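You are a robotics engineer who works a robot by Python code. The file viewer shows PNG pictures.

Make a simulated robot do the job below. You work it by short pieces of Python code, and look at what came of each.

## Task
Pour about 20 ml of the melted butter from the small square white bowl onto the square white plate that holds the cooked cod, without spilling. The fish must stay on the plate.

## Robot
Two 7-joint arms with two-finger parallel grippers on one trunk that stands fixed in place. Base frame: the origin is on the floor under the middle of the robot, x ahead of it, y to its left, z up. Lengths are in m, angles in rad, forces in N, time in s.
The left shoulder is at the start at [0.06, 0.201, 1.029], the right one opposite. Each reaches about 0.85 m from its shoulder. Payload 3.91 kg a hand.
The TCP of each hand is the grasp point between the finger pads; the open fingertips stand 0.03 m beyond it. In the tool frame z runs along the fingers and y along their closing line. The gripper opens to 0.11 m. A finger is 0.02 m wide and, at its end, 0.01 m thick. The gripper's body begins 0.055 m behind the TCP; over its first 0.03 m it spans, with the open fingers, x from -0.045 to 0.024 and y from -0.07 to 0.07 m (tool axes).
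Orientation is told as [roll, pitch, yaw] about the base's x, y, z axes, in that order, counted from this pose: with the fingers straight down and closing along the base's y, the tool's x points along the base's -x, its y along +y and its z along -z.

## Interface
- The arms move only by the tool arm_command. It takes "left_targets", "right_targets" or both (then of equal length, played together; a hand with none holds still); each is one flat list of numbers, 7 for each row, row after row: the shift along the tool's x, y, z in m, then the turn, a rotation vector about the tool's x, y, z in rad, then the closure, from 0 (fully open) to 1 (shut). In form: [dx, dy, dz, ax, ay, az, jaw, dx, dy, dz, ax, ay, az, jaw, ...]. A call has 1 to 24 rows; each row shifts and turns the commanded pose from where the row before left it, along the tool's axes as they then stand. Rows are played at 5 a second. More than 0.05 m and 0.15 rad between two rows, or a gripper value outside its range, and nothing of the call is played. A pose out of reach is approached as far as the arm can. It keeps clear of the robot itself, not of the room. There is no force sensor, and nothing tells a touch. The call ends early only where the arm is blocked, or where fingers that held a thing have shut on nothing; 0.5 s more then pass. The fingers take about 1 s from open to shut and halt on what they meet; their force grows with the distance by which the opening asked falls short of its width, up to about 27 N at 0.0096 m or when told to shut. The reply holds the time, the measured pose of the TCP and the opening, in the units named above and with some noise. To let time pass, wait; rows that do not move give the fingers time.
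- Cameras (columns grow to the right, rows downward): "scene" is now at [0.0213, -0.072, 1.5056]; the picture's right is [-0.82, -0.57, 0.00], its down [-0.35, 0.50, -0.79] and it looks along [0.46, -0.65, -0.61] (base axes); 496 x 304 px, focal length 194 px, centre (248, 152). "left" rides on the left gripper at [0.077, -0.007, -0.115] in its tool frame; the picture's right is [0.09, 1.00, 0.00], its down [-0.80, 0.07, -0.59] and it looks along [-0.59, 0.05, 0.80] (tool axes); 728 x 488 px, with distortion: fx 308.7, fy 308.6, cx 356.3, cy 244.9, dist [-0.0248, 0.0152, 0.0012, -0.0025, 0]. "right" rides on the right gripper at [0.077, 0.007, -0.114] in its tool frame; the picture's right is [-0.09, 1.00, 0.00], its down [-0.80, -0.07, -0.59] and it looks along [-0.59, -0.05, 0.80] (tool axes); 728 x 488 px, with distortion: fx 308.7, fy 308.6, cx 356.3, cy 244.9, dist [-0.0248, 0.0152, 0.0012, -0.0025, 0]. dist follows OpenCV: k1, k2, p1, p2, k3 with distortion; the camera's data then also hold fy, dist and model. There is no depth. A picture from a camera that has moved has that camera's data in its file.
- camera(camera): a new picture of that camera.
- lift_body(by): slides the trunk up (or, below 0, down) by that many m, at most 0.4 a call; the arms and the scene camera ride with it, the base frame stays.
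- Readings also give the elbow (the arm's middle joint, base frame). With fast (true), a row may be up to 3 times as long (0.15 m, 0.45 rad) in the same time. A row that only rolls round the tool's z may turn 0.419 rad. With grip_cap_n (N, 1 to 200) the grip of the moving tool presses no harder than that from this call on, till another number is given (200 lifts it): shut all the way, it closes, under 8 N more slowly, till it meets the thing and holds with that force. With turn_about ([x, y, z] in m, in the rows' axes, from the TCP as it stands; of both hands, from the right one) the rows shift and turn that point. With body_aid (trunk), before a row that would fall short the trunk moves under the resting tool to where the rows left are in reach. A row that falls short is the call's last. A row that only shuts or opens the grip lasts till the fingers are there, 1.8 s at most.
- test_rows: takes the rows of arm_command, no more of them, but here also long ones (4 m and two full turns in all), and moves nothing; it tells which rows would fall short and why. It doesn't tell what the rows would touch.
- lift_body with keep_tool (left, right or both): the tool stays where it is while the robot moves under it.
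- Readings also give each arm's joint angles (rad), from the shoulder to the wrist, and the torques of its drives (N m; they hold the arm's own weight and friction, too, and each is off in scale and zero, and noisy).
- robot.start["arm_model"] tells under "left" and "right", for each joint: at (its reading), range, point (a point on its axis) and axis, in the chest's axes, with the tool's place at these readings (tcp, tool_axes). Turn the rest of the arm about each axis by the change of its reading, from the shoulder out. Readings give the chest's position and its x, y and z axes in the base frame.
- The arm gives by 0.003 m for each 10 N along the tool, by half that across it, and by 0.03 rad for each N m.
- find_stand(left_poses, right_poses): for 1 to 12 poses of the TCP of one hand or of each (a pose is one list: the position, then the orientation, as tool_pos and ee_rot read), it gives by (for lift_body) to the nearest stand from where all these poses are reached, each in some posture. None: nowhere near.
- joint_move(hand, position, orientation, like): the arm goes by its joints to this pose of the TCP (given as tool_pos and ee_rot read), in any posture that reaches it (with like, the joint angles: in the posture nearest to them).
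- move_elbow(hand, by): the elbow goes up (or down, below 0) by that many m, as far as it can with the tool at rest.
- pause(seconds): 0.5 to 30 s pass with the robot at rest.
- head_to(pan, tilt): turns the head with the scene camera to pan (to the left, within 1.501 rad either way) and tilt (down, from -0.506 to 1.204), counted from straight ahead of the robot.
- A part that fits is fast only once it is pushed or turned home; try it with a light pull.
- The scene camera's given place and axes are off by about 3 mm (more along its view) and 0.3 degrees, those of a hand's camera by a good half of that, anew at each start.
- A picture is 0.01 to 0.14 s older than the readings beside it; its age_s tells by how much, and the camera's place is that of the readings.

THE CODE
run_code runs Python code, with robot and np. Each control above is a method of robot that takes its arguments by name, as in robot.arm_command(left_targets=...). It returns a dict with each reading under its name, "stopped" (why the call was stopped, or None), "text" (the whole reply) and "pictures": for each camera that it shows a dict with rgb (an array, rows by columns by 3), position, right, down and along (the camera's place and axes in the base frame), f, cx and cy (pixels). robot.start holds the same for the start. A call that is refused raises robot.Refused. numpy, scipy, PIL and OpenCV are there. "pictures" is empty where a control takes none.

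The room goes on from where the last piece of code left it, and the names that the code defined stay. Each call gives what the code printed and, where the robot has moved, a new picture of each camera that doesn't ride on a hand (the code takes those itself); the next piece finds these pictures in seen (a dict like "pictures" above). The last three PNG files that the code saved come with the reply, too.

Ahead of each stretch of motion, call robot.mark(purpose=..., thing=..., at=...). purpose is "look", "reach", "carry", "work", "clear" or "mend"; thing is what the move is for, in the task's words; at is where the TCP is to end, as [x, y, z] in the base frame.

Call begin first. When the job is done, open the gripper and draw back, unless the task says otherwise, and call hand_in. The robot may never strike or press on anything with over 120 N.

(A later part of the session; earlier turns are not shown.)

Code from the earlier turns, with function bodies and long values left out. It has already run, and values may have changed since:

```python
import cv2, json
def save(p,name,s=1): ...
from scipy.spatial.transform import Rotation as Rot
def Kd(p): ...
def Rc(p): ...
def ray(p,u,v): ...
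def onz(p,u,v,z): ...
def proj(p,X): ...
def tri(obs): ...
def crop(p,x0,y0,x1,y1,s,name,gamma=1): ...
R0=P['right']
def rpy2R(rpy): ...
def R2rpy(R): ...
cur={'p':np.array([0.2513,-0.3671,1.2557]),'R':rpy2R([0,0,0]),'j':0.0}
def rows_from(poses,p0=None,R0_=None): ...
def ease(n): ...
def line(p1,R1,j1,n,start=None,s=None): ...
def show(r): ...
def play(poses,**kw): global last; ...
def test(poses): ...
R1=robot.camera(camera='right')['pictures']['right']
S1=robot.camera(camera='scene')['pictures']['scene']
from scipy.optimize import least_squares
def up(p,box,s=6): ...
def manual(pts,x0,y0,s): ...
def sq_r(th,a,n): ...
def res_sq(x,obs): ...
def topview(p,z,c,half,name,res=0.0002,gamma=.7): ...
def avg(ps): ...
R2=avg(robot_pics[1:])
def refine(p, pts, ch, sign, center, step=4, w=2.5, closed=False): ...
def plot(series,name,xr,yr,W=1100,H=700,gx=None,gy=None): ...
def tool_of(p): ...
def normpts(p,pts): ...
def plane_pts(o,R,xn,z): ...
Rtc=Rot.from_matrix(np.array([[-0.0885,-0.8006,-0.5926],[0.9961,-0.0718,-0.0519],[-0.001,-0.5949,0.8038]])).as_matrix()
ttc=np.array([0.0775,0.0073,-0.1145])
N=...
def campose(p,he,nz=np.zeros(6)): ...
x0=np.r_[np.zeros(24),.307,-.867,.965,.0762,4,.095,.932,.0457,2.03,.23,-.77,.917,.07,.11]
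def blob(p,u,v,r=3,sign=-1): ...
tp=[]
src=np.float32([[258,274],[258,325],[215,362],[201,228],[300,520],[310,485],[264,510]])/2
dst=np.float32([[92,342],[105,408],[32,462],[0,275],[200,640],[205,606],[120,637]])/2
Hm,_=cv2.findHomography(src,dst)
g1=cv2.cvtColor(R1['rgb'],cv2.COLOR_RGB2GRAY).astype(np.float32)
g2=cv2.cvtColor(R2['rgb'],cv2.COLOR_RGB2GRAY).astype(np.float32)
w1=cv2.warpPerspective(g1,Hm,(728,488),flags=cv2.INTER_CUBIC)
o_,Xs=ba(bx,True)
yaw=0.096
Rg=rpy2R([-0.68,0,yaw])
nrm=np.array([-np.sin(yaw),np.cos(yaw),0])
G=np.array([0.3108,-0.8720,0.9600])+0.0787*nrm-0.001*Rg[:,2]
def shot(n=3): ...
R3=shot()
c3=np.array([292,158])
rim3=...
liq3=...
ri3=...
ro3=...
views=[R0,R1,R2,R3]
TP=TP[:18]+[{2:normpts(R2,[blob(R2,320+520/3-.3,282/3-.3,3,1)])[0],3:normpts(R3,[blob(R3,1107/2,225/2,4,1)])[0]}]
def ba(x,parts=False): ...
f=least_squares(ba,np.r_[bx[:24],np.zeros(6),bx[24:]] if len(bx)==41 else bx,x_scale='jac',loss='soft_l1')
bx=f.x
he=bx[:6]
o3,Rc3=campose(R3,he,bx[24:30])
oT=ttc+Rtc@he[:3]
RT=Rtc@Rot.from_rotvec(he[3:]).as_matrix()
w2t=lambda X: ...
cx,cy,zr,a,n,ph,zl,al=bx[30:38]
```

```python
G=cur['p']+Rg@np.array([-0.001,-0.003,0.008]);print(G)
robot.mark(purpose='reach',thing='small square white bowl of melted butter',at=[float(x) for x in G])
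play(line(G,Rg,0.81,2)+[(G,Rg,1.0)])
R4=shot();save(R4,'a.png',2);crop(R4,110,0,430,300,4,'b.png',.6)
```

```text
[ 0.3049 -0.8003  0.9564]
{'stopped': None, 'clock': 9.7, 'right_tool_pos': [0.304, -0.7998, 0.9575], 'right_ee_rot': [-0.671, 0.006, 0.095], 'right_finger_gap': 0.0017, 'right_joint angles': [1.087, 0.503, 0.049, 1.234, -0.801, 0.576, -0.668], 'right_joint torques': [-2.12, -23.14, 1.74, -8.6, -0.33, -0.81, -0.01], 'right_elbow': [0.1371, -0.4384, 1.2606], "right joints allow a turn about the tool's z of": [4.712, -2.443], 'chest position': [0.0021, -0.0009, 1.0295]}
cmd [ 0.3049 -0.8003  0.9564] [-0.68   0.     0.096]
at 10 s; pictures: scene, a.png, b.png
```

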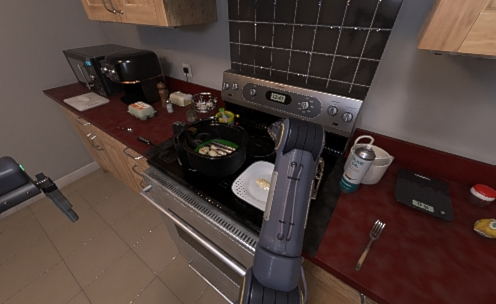

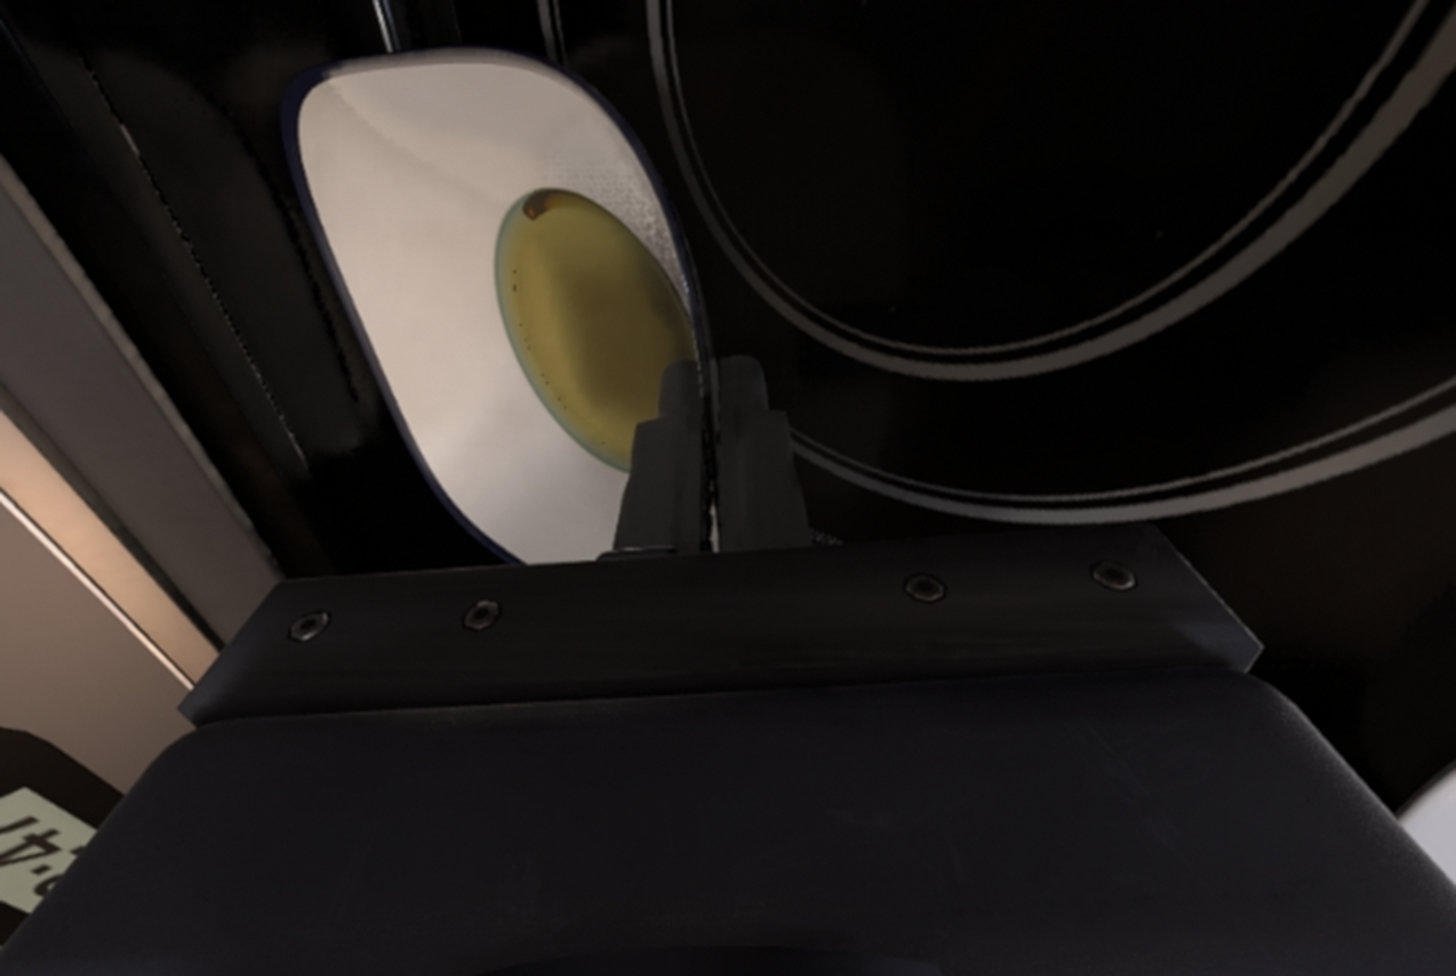

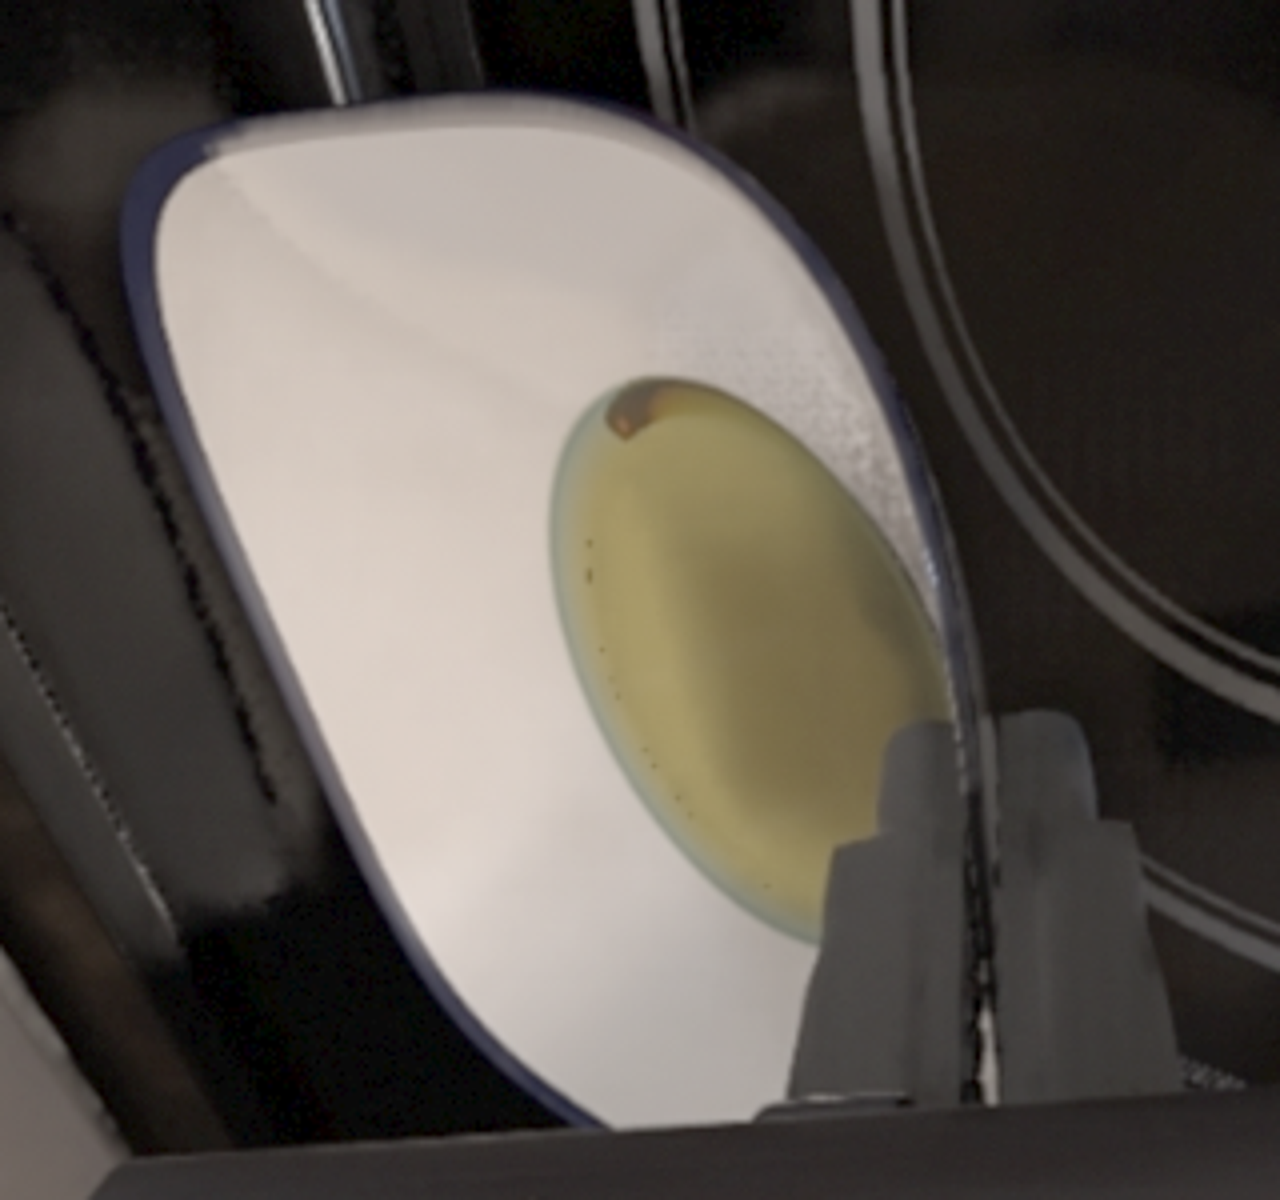

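```python
A_RIM=0.0772;N_RIM=4.0
def fix(p,nz=np.zeros(6)):
    o,R=campose(p,he,nz);q=dict(p);q['position']=o;q['right'],q['down'],q['along']=R.T;return q
def rim_model(th,a=A_RIM,z=0): r=sq_r(th,a,N_RIM);return np.c_[r*np.cos(th),r*np.sin(th),np.full(len(th),z)]
def visible(uv):
    u,v=uv.T
    return (u>4)&(v>4)&(v<286-(u-140)*0.064)&~((v>174)&(u>326))&~((v>206)&(u>314-(v-206)*.25))
def bowl_pose(p,c0,B0,w=3,prior=None):
    # bowl frame: origin at centre of white rim edge
    q=fix(p);o=q['position'];R=Rc(q);c,B=c0,B0
    for it in range(2):
        th=np.radians(np.arange(106,345,4.));uv=proj(q,c+rim_model(th)@B.T);uv=uv[visible(uv)]
        e=refine(p,uv,[1,1,0],-1,proj(q,c)[0],w=w if it==0 else 2);xn=normpts(p,e)
        def F(x,xn):
            Bb=B@Rot.from_rotvec(x[3:]).as_matrix();X,t=plane_pts(Bb.T@(o-c-x[:3]),Bb.T@R,xn,0)
            return np.hypot(X[:,0],X[:,1])-sq_r(np.arctan2(X[:,1],X[:,0]),A_RIM,N_RIM)
        def res(x):
            f0=F(x,xn);g=np.hypot(F(x,xn+[1/308,0,0])-f0,F(x,xn+[0,1/308,0])-f0);return (f0/g-.4)/.3
        f=least_squares(res,np.zeros(6),x_scale=[.001]*3+[.01]*3,loss='soft_l1')
        c,B=c+f.x[:3],B@Rot.from_rotvec(f.x[3:]).as_matrix()
    p['rimpts']=e
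    return c,B,float(np.median(np.abs(f.fun))*.3)
C0=np.array([cx,cy,zr]);B0=Rot.from_euler('z',ph).as_matrix()
for p in(R2,R3,R4):
    c,B,e=bowl_pose(p,C0,B0,w=6 if p is R4 else 3);print(c,np.degrees(Rot.from_matrix(B).as_euler('xyz')),e)
c4,B4=c,B
topview(fix(R0),0.937,(0.265,-0.55),0.15,'a.png',0.0003,1)
topview(fix(R0),0.920,(0.265,-0.55),0.15,'b.png',0.0003,1.5)
topview(fix(R1,bx[12:18]),0.920,(0.265,-0.55),0.15,'c.png',0.0003,1.5)
print(tri([(fix(R0),905/4,548/4),(fix(R1),1243/2,218/2)]),tri([(fix(R0),868/4,396/4),(fix(R1),1298/2,50/2)]))
```

```text
[ 0.3124 -0.8733  0.9595] [-0.02   -0.0868  5.6611] 0.08723647945389164
[ 0.3123 -0.875   0.959 ] [-0.0534 -0.006   5.4566] 0.11871492918726956
[ 0.3119 -0.8732  0.9603] [ 0.029  -0.1563  5.4395] 0.12138992464594289
(array([ 0.2895, -0.5466,  0.9448]), [0.0011, 0.0011]) (array([ 0.2426, -0.5479,  0.9324]), [0.002, 0.002])
at 10 s; pictures: a.png, b.png, c.png
```

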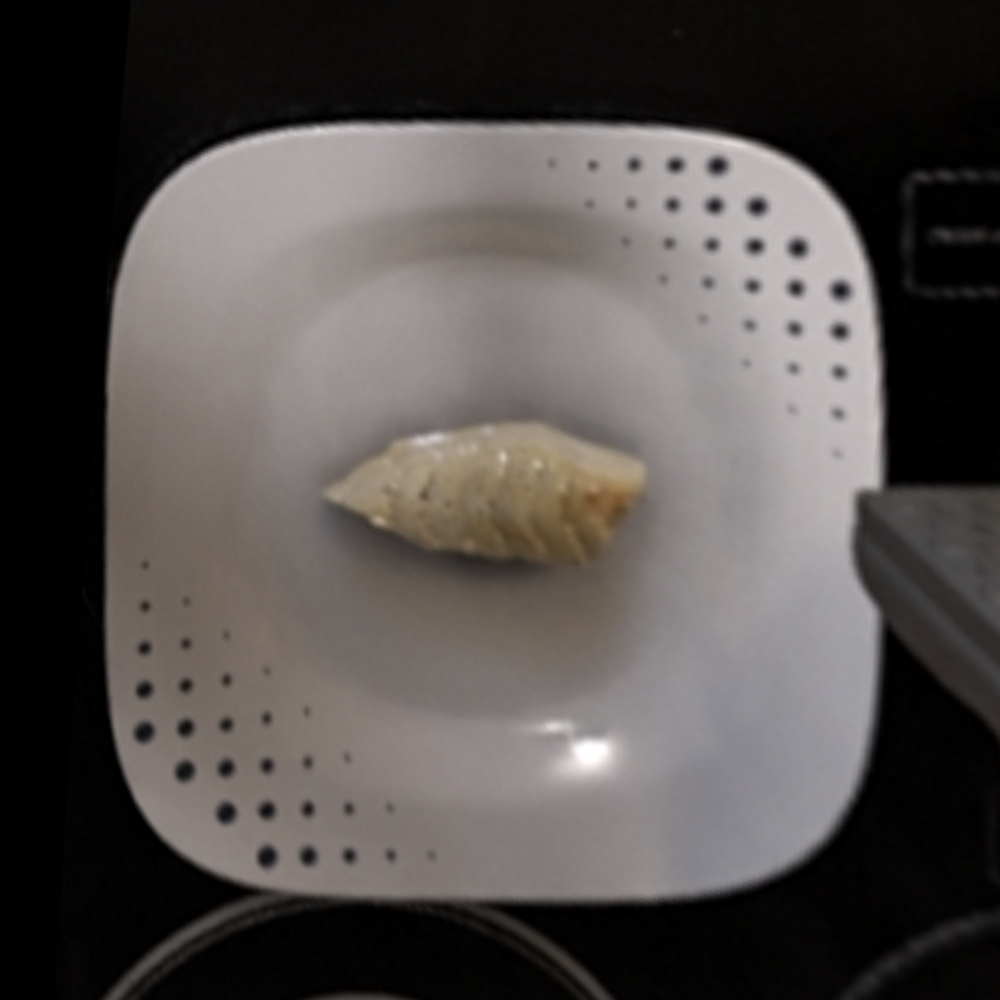

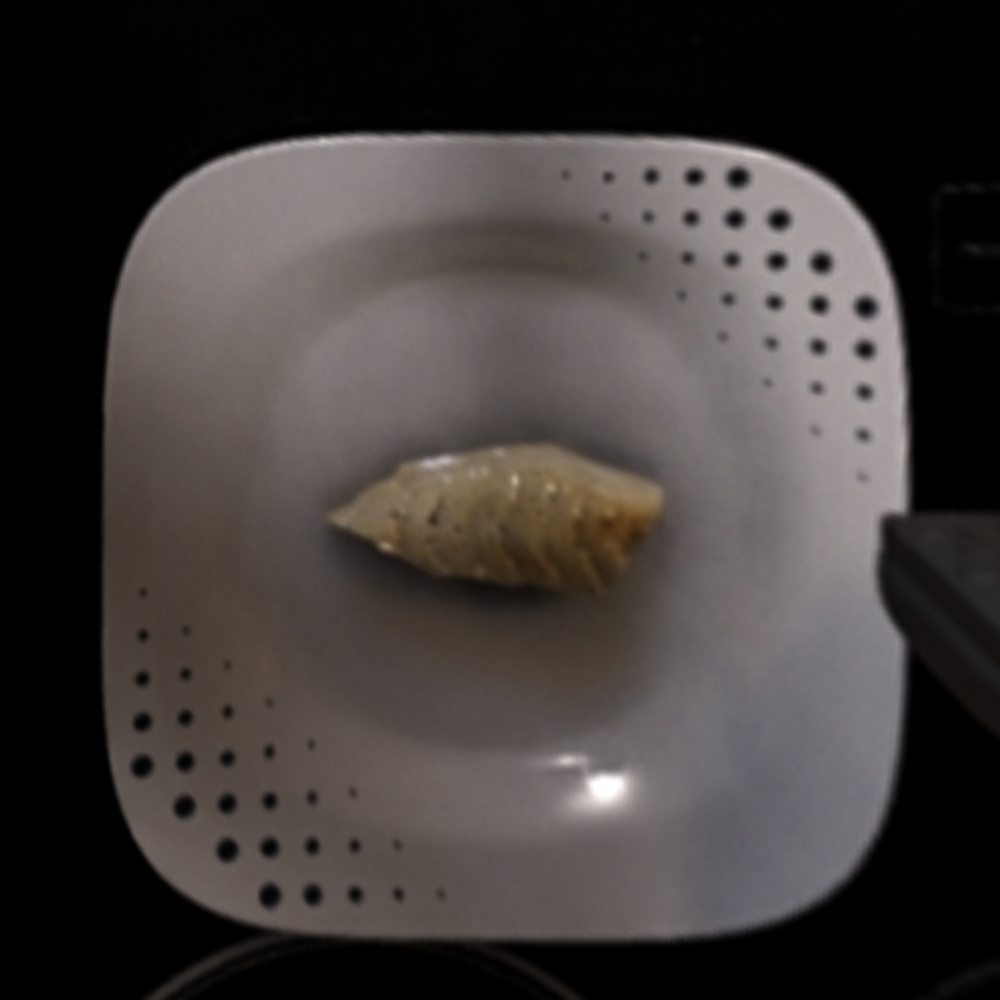

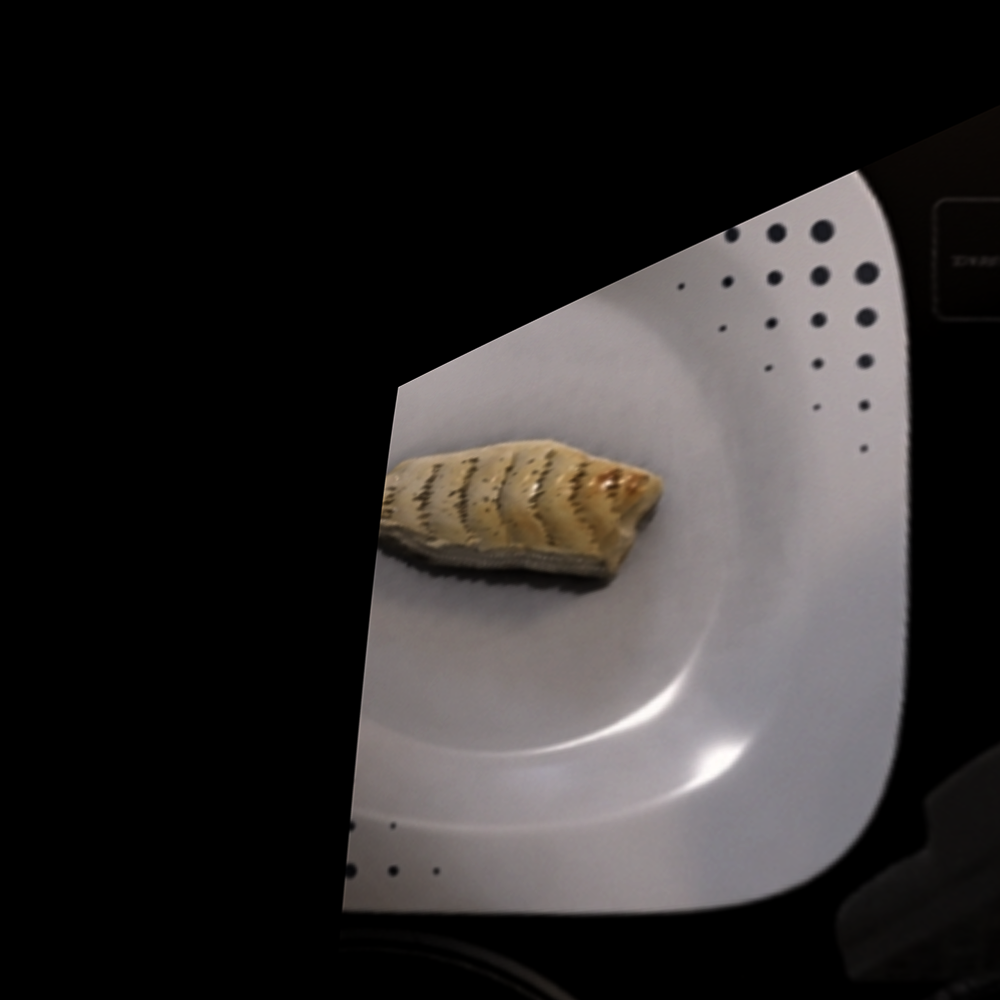

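```python
for z in (1.0,1.03,1.06):
    print(z,[onz(fix(R0),u/4,v/4,z)[:2] for u,v in[(990,985),(1100,1005),(1230,1100)]],[onz(fix(R1),u/2,v/2,z)[:2] for u,v in[(1265,668),(1340,720),(1385,800)]],[onz(S1,u/3,v/3,z)[:2] for u,v in[(745,410),(700,458),(630,476)]])
def inhand(p,c,B):
    pt,Rt=p['cmd'];return Rt.T@(c-pt),Rt.T@B
cT,BT=inhand(R4,c4,B4)
dcorner=np.array([-1,-1,0])/2**.5
LIP=dcorner*0.0955+[0,0,0.003]
def pose_for(lip,tilt,byaw=0.095):
    B=Rot.from_euler('z',byaw).as_matrix()@Rot.from_rotvec(np.cross([0,0,1],dcorner)*np.radians(tilt)).as_matrix()
    c=np.array(lip)-B@LIP;Rt=B@BT.T;return (c-Rt@cT,Rt,1.0)
print('lip now',c4+B4@LIP)
ps=[pose_for([0.262,-0.588,z],t) for z,t in[(1.03,0),(1.01,15),(1.0,25),(0.99,35),(0.985,45)]]
for q in ps: print(q[0],R2rpy(q[1]))
_=test([(cur['p']+[0,0,.05],cur['R'],1.)]+ps)
```

```text
1.0 [array([ 0.4365, -0.5447]), array([ 0.4494, -0.506 ]), array([ 0.5015, -0.4657])] [array([ 0.4464, -0.4902]), array([ 0.4629, -0.4606]), array([ 0.5007, -0.4319])] [array([ 0.4695, -0.7126]), array([ 0.45  , -0.5734]), array([ 0.503 , -0.4868])]
1.03 [array([ 0.4152, -0.5298]), array([ 0.4271, -0.4942]), array([ 0.475 , -0.4571])] [array([ 0.418 , -0.5038]), array([ 0.4324, -0.4779]), array([ 0.4655, -0.4528])] [array([ 0.4429, -0.6746]), array([ 0.4245, -0.5437]), array([ 0.4745, -0.4622])]
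1.06 [array([ 0.394 , -0.5148]), array([ 0.4048, -0.4823]), array([ 0.4485, -0.4485])] [array([ 0.3896, -0.5174]), array([ 0.402 , -0.4952]), array([ 0.4302, -0.4738])] [array([ 0.4163, -0.6366]), array([ 0.3991, -0.5139]), array([ 0.4459, -0.4377])]
lip now [ 0.251  -0.9468  0.9631]
[ 0.3158 -0.4414  1.0231] [-0.6805  0.0027  0.0961]
[ 0.3138 -0.4439  1.0414] [-0.4935 -0.1816  0.0792]
[ 0.3089 -0.4498  1.056 ] [-0.3626 -0.3012  0.0478]
[ 0.3014 -0.4589  1.0688] [-0.2217 -0.4156 -0.0017]
[ 0.2915 -0.4709  1.0843] [-0.0664 -0.522  -0.0721]
every row is in reach
at 10 s; pictures: scene
```

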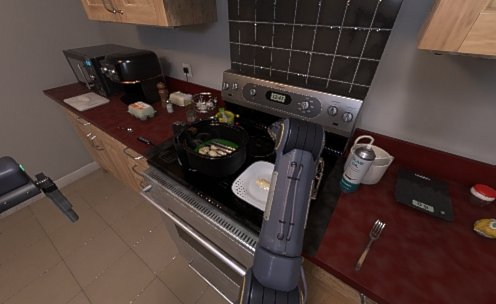

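```python
LIPXY=np.array([0.252,-0.588]);BY=0.45
q=pose_for([*LIPXY,1.03],0,BY)
robot.mark(purpose='carry',thing='small square white bowl of melted butter',at=[float(x) for x in q[0]])
play(line(G+[-0.003,0.012,0.05],Rg,1.0,7))
R5=shot();save(R5,'a.png',2)
def locate(p,w=4):
    global cT,BT
    pt,Rt=p['cmd'];c,B,e=bowl_pose(p,pt+Rt@cT,Rt@BT,w=w);p['c'],p['B']=c,B
    q=fix(p);print('bowl',c,'euler',np.degrees(Rot.from_matrix(B).as_euler('xyz')).round(2),'tilt',np.degrees(np.arccos(B[2,2])).round(2),'err',round(e,2),'cam in bowl',B.T@(q['position']-c),np.degrees(Rot.from_matrix(B.T@Rc(q)).as_euler('xyz')).round(2))
    return c,B
locate(R4);c,B=locate(R5,6)
```

```text
{'stopped': None, 'clock': 11.4, 'right_tool_pos': [0.3016, -0.787, 1.0069], 'right_ee_rot': [-0.673, 0.001, 0.097], 'right_finger_gap': 0.0017, 'right_joint angles': [1.082, 0.405, 0.08, 1.241, -0.75, 0.663, -0.733], 'right_joint torques': [-2.91, -22.6, 1.34, -8.41, -0.53, -1.05, 0.02], 'right_elbow': [0.1213, -0.4212, 1.2807], "right joints allow a turn about the tool's z of": [4.712, -2.443], 'chest position': [0.0021, -0.0008, 1.0296]}
cmd [ 0.3019 -0.7883  1.0064] [-0.68   0.     0.096]
bowl [ 0.3119 -0.873   0.9605] euler [ 0.1  -0.12  5.35] tilt 0.16 err 0.12 cam in bowl [-0.077   0.1514  0.0825] [139.94  38.33  84.2 ]
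bowl [ 0.3091 -0.86    1.01  ] euler [ 0.04 -0.26  5.43] tilt 0.26 err 0.11 cam in bowl [-0.077   0.1515  0.0826] [139.93  38.34  84.2 ]
at 11 s; pictures: scene, a.png
```

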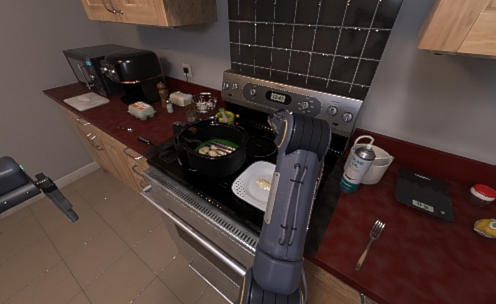

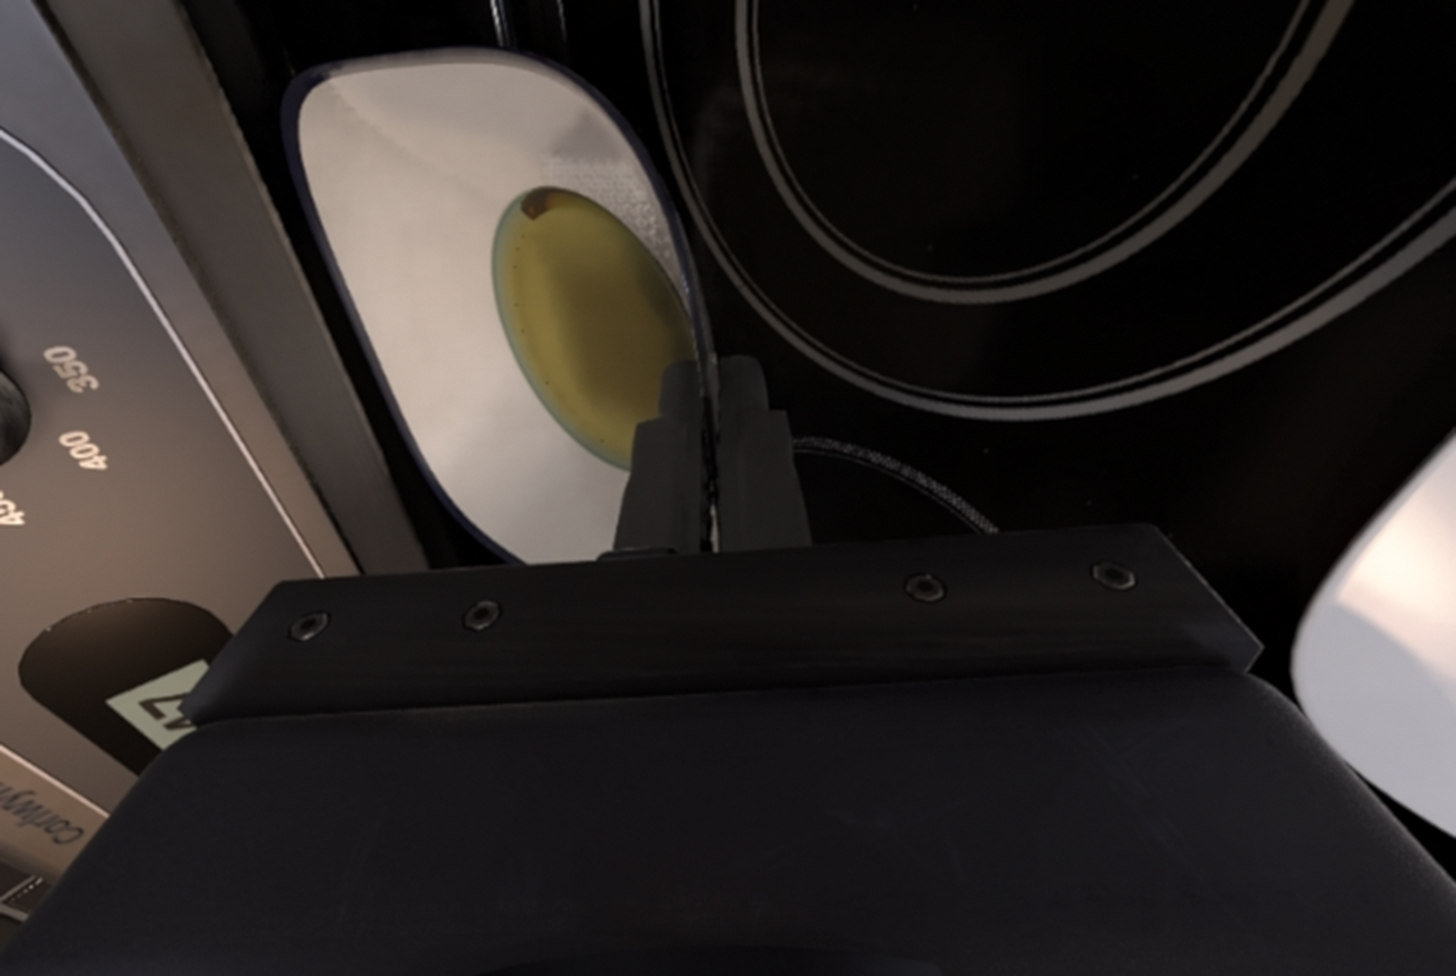

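```python
R5b=shot();locate(R5b)
cT,BT=inhand(R5,c,B)
q=pose_for([*LIPXY,1.03],0,BY)
ps=line(q[0],q[1],1.0,15)
z0=cur['p'][2];sz=np.r_[ease(8),np.ones(7)]
ps=[(np.r_[p[:2],z0+(q[0][2]-z0)*s],R,j) for (p,R,j),s in zip(ps,sz)]
def lipz(t): return float(np.interp(t,[0,10,20,25,30,35,45],[1.03,1.010,0.994,0.987,0.982,0.978,0.974]))
def tilt_poses(t0,t1,n,s=None): return [pose_for([*LIPXY,lipz(t)],t,BY) for t in t0+(t1-t0)*(ease(n) if s is None else np.array(s))]
r=test(ps+tilt_poses(0,40,8))
if 'every row' in r['text']:
    robot.mark(purpose='carry',thing='small square white bowl of melted butter',at=[float(x) for x in q[0]])
    play(ps)
    tp_=tilt_poses(0,12,7)
    robot.mark(purpose='work',thing='pour melted butter onto the square white plate with the cod',at=[float(x) for x in tp_[-1][0]])
    play(tp_);tilt=12
    Ta=shot(1);T12=shot();locate(T12);save(T12,'a.png',2)
    S2=robot.camera(camera='scene')['pictures']['scene'];crop(S2,170,90,350,250,6,'b.png',.8)
```

```text
bowl [ 0.3091 -0.86    1.01  ] euler [ 0.07 -0.26  5.4 ] tilt 0.26 err 0.13 cam in bowl [-0.0771  0.1515  0.0825] [139.93  38.36  84.22]
every row is in reach
{'stopped': None, 'clock': 15.1, 'right_tool_pos': [0.2506, -0.4322, 1.0239], 'right_ee_rot': [-0.678, 0.003, 0.451], 'right_finger_gap': 0.0017, 'right_joint angles': [0.82, -0.468, 0.3, 2.407, -0.97, 0.593, -0.337], 'right_joint torques': [0.15, -3.67, 1.36, -8.26, -0.6, -0.56, 0.04], 'right_elbow': [-0.0437, -0.2013, 1.354], "right joints allow a turn about the tool's z of": [5.411, -2.793], 'chest position': [0.0012, -0.0, 1.0284]}
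cmd [ 0.2517 -0.4331  1.0234] [-0.6807  0.0045  0.4513]
{'stopped': None, 'clock': 16.9, 'right_tool_pos': [0.2515, -0.4336, 1.0318], 'right_ee_rot': [-0.532, -0.143, 0.442], 'right_finger_gap': 0.0017, 'right_joint angles': [0.618, -0.476, 0.037, 2.311, -0.658, 0.648, -0.651], 'right_joint torques': [0.32, -4.31, 2.38, -8.17, -0.32, -1.0, -0.01], 'right_elbow': [-0.0683, -0.2175, 1.3408], "right joints allow a turn about the tool's z of": [5.236, -2.793], 'chest position': [0.0011, -0.0002, 1.0284]}
cmd [ 0.2511 -0.4348  1.0308] [-0.5318 -0.1433  0.4409]
bowl [ 0.2862 -0.5023  1.0191] euler [ 7.04 -6.   27.61] tilt 9.24 err 0.33 cam in bowl [-0.0752  0.1574  0.0868] [136.52  37.26  80.15]
at 17 s; pictures: scene, a.png, b.png
```

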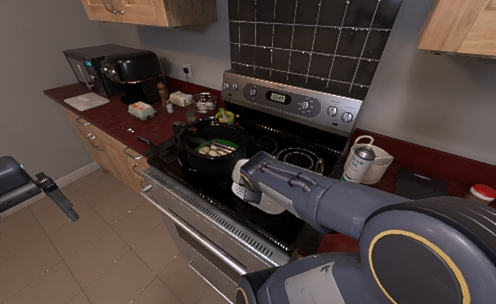

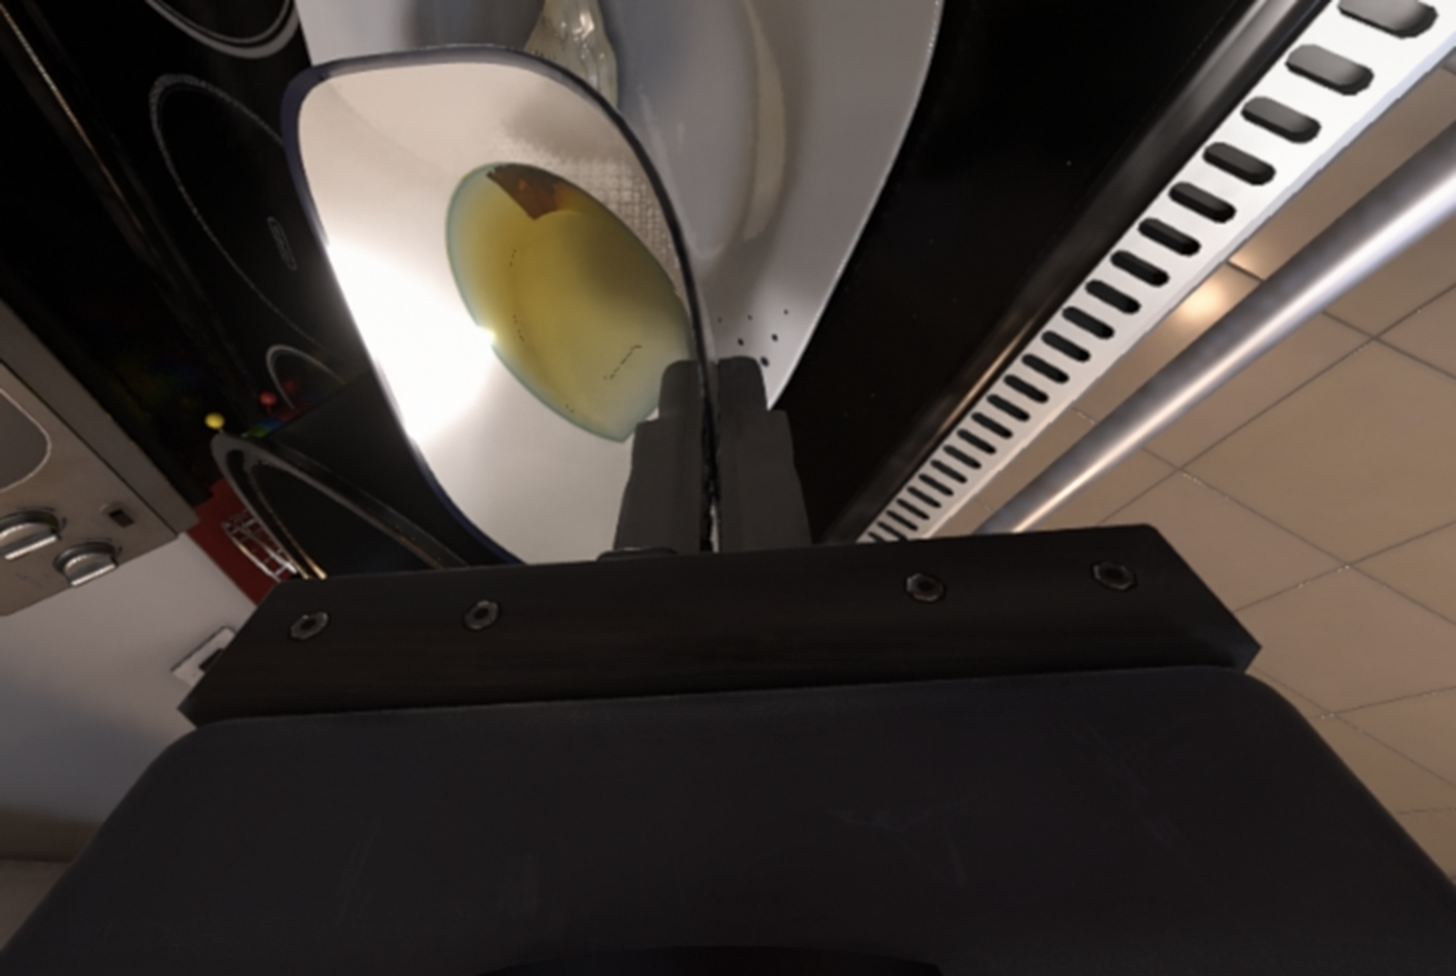

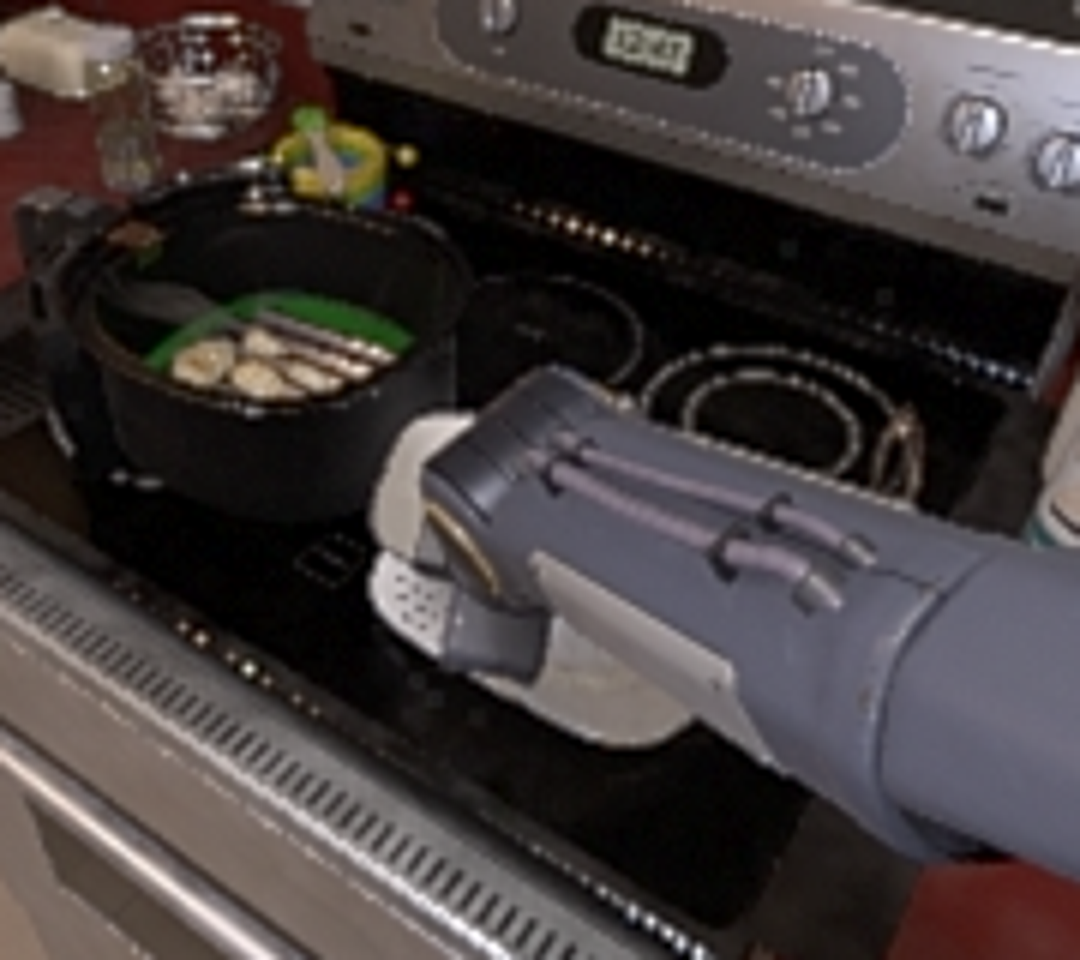

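```python
crop(T12,205,65,365,240,7,'a.png',.8)
print(np.abs(Ta['rgb'][80:225,220:345].astype(float)-T12['rgb'][80:225,220:345]).mean())
d=np.dstack([R5b['rgb'][...,1],T12['rgb'][...,1],T12['rgb'][...,1]]);crop({'rgb':d},120,10,380,290,4,'b.png',.8)
crop(R5b,205,65,365,240,7,'c.png',.8)
```

```text
3.2239632183908045
at 17 s; pictures: a.png, b.png, c.png
```

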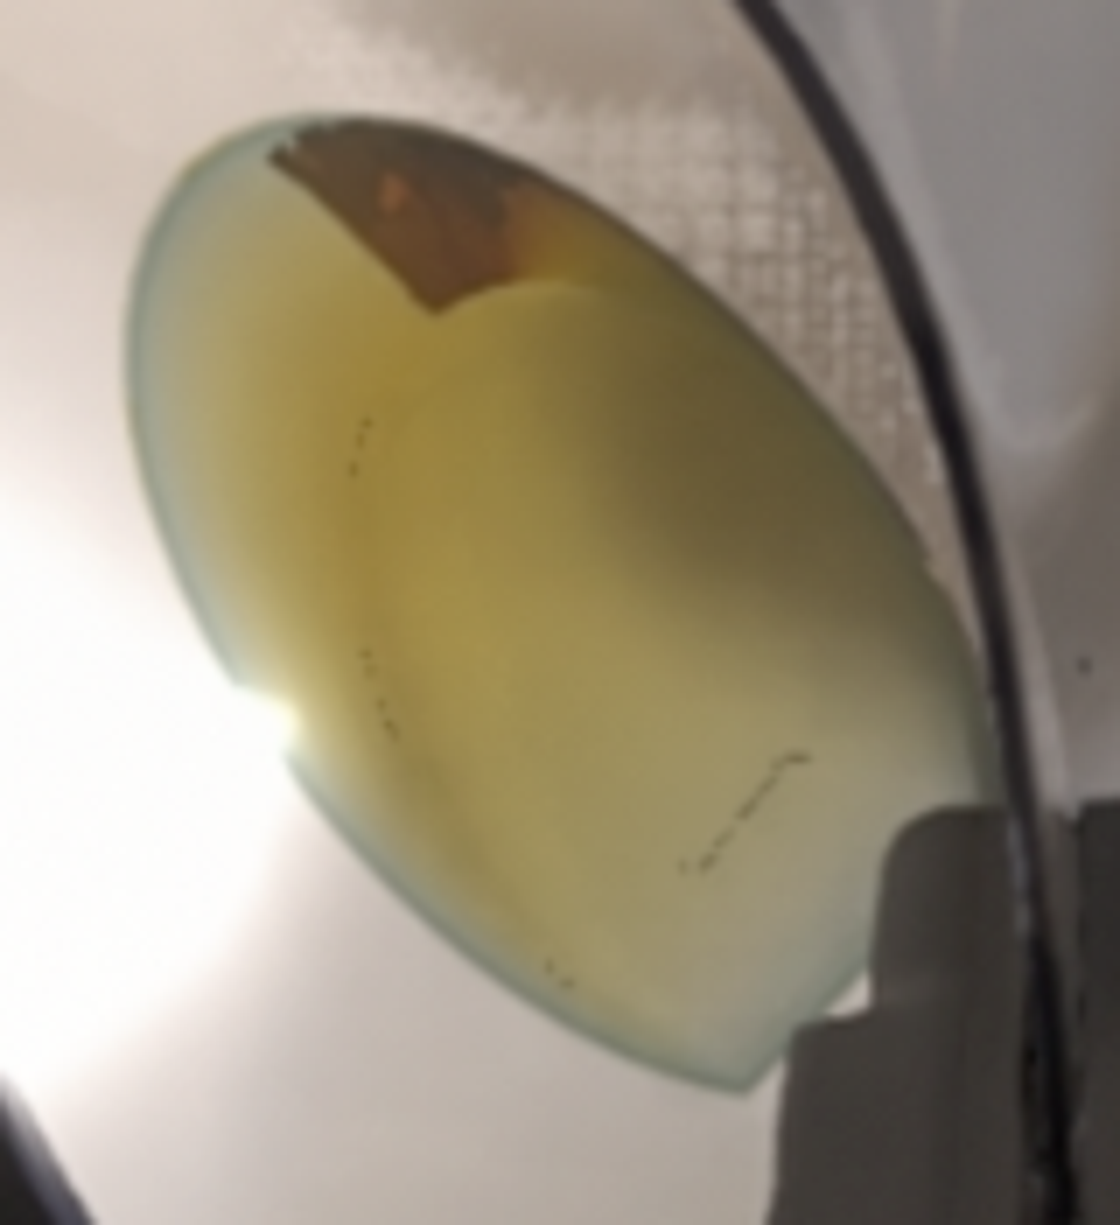

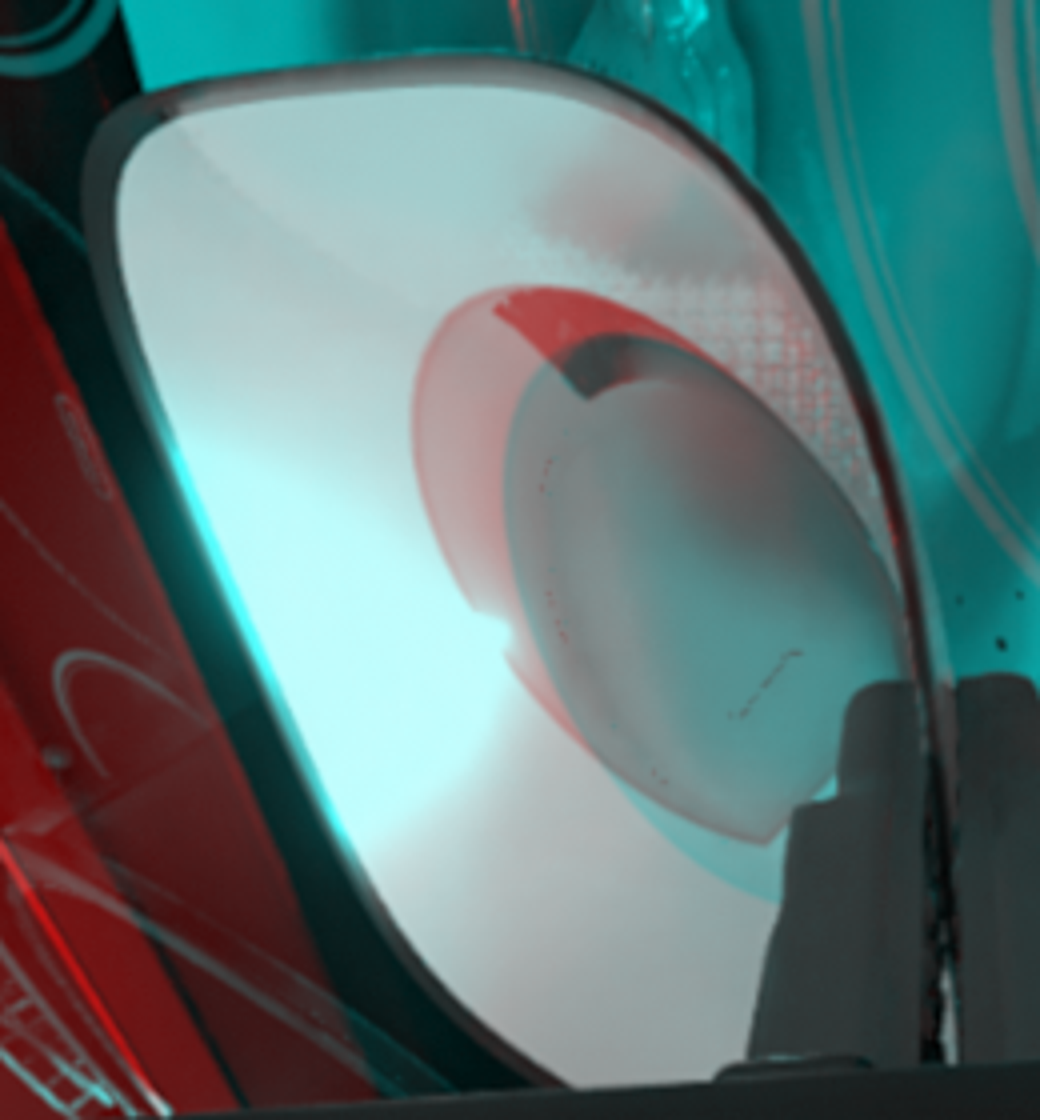

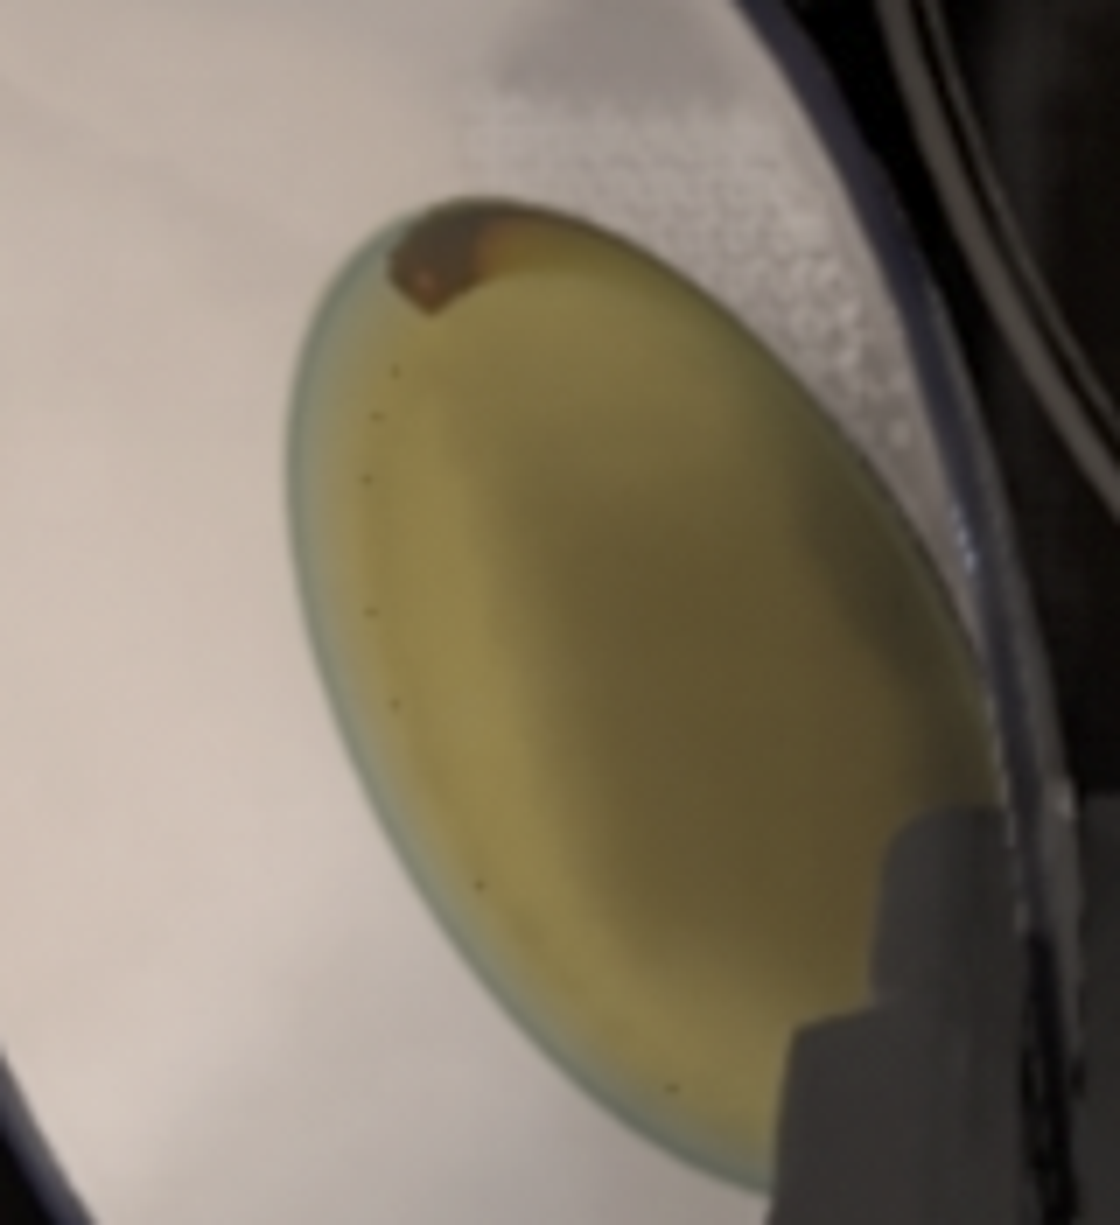

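```python
q5=fix(R5b);oB=R5b['B'].T@(q5['position']-R5b['c']);RB=R5b['B'].T@Rc(q5)   # camera in bowl frame
def up_in_bowl(p): return RB@Rc(fix(p)).T@np.array([0,0,1.])
def bowl_world(p):
    q=fix(p);B=Rc(q)@RB.T;return q['position']-B@oB,B
camB={'position':oB,'right':RB[:,0],'down':RB[:,1],'along':RB[:,2],**{k:R5b[k] for k in('f','fy','cx','cy','dist')}}
def wall_r(th,u,m):
    zf,r0,k1,k2,s1,s2,s3=m[:7]
    a=r0+(A_RIM*1e3-r0)*(u+k1*u*(1-u)+k2*u*(1-u)*(1-2*u))
    s=u+u*(1-u)*(s1+s2*(1-2*u)+s3*(1-2*u)**2)
    return a*(1+s*(sq_r(th,1,4.)-1))
UU=np.linspace(0,1.12,57)
def height(x,y,m):
    r=np.hypot(x,y);th=np.arctan2(y,x);W=np.maximum.accumulate(wall_r(th[:,None],UU[None],m),axis=1)
    i=np.clip((W<r[:,None]).sum(1),1,len(UU)-1);k=np.arange(len(r))
    u=UU[i-1]+(r-W[k,i-1])/(W[k,i]-W[k,i-1]+1e-9)*(UU[1]-UU[0])
    return m[0]*(1-np.maximum(u,0))
TH=(np.arange(120)+.5)*2*np.pi/120
def cells(m):
    rr=np.linspace(0,1,25)[None]*m[1]*np.ones((120,1));W=np.c_[rr[:,:-1],wall_r(TH[:,None],UU[None],m)]
    Z=np.r_[np.full(24,m[0]),m[0]*(1-UU)];rm=(W[:,1:]+W[:,:-1])/2;dA=rm*np.diff(W,axis=1)*2*np.pi/120
    return (rm*np.cos(TH)[:,None]).ravel(),(rm*np.sin(TH)[:,None]).ravel(),np.tile((Z[1:]+Z[:-1])/2,120),dA.ravel()
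def vol(C,n,h): x,y,z,dA=C;return (np.clip((h-n[0]*x-n[1]*y)/n[2]-z,0,None)*dA).sum()/1000
from scipy.optimize import brentq
def level(C,n,V): return brentq(lambda h:vol(C,n,h)-V,-120,30,xtol=1e-9)
def edge_res(xn,n,h,m,o=None,R=None):
    o=oB*1e3 if o is None else o;R=RB if R is None else R
    def F(xn):
        d=xn@R.T;X=o+d*((h-n@o)/(d@n))[:,None];return height(X[:,0],X[:,1],m)-X[:,2]
    f0=F(xn);g=np.hypot(F(xn+[.5/308,0,0])-F(xn-[.5/308,0,0]),F(xn+[0,.5/308,0])-F(xn-[0,.5/308,0]));return f0/np.maximum(g,.01)
def edges(p,segs,x0,y0,s,c=None,**kw):
    segs=[manual(g,x0,y0,s) for g in segs];c=np.vstack(segs).mean(0) if c is None else c
    return np.vstack([refine(p,g,[1,1,1],1,c,**kw) for g in segs])
R5b['e']=edges(R5b,[[(745,1188),(640,1135),(540,1040),(440,905),(355,740),(300,570),(286,450),(305,330),(365,240),(430,203),(500,197),(600,230),(700,298),(800,400),(890,510),(950,605)]],205,65,7)
T12['e']=edges(T12,[[(725,1092),(640,1068),(540,1012),(430,922),(310,790)],[(215,645),(160,520),(127,390),(133,270),(185,165),(260,120),(350,112),(460,140),(580,200),(700,290),(810,400),(910,530)],[(755,1083),(770,1065),(780,1052)],[(828,1003),(845,987),(858,975)]],205,65,7)
OBS=[R5b,T12]
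def fit(OBS,POST=[],x0=None,verbose=True):
    ALL=OBS+POST;ns=[up_in_bowl(p) for p in ALL];xs=[normpts(p,p['e']) for p in ALL];k=len(ALL)
    def res(x):
        m=x[:7];V=x[7];g=x[8:10];b=x[10];dc=x[11:14];dn=x[14:14+2*k].reshape(k,2);Vp=x[14+2*k:];C=cells(m)
        out=[[(m[2]-.25)/.3,m[3]/.2,(m[4]+.3)/1,(m[5]+.5)/1,m[6]/.7,(b-.15)/.2],g/.006,dc/.5,dn.ravel()/.0015]
        for i in range(k):
            n=ns[i]+np.r_[g+dn[i],0];n/=np.linalg.norm(n)
            h=level(C,n,V if i<len(OBS) else Vp[i-len(OBS)])
            if i==0: out.append([(h+34.2)/.5])
            out.append((edge_res(xs[i],n,h,m,oB*1e3+dc)-b)/.4)
        res.parts=out
        return np.concatenate(out)
    x=np.r_[[-41.5,39,.25,0,-.3,-.5,0,42,0,0,.15,0,0,0] if x0 is None else x0[:14],np.zeros(2*k),[p.get('V',30) for p in POST]]
    f=least_squares(res,x,x_scale='jac',loss='soft_l1',diff_step=None,max_nfev=60);res(f.x)
    sd=np.sqrt(np.diag(np.linalg.pinv(f.jac.T@f.jac)))
    for p,v in zip(POST,f.x[14+2*k:]): p['V']=v
    if verbose: print('m',f.x[:7],'V',f.x[7].round(2),'+-',sd[7].round(2),'g,b,dc',f.x[8:14],'dn',f.x[14:14+2*k],'Vpost',f.x[14+2*k:],sd[14+2*k:],'rms',[round(float(np.sqrt(np.mean(np.square(v))))*.4,2) for v in res.parts[5:]])
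    return f.x
X=fit(OBS)
def retained(X,n,ulip=1.08):
    m=X[:7];n=n+np.r_[X[8:10],0];n=n/np.linalg.norm(n);r=wall_r(TH,ulip,m)
    return vol(cells(m),n,np.min(n[0]*r*np.cos(TH)+n[1]*r*np.sin(TH)+n[2]*m[0]*(1-ulip)))
nt=lambda t:np.r_[-dcorner[:2]*np.sin(np.radians(t)),np.cos(np.radians(t))]
print(up_in_bowl(T12),np.degrees(np.arccos(up_in_bowl(T12)[2])))
print([(t,round(retained(X,nt(t)),1)) for t in range(20,42,2)])
```

```text
m [-41.2954  40.6619   0.1685  -0.1665  -2.0286   0.9664   0.5629] V 42.52 +- 0.82 g,b,dc [ 0.0053  0.0056  0.0748 -0.1997 -0.2036  0.1063] dn [ 0.0024  0.0003 -0.0014 -0.0001] Vpost [] [] rms [0.24, 0.2]
[0.1484 0.1389 0.9791] 11.727547470362136
[(20, np.float64(82.4)), (22, np.float64(59.8)), (24, np.float64(41.9)), (26, np.float64(28.0)), (28, np.float64(17.4)), (30, np.float64(9.8)), (32, np.float64(4.6)), (34, np.float64(1.6)), (36, np.float64(0.2)), (38, np.float64(0.0)), (40, np.float64(0.0))]
at 17 s; pictures: none, as the robot has not moved
```

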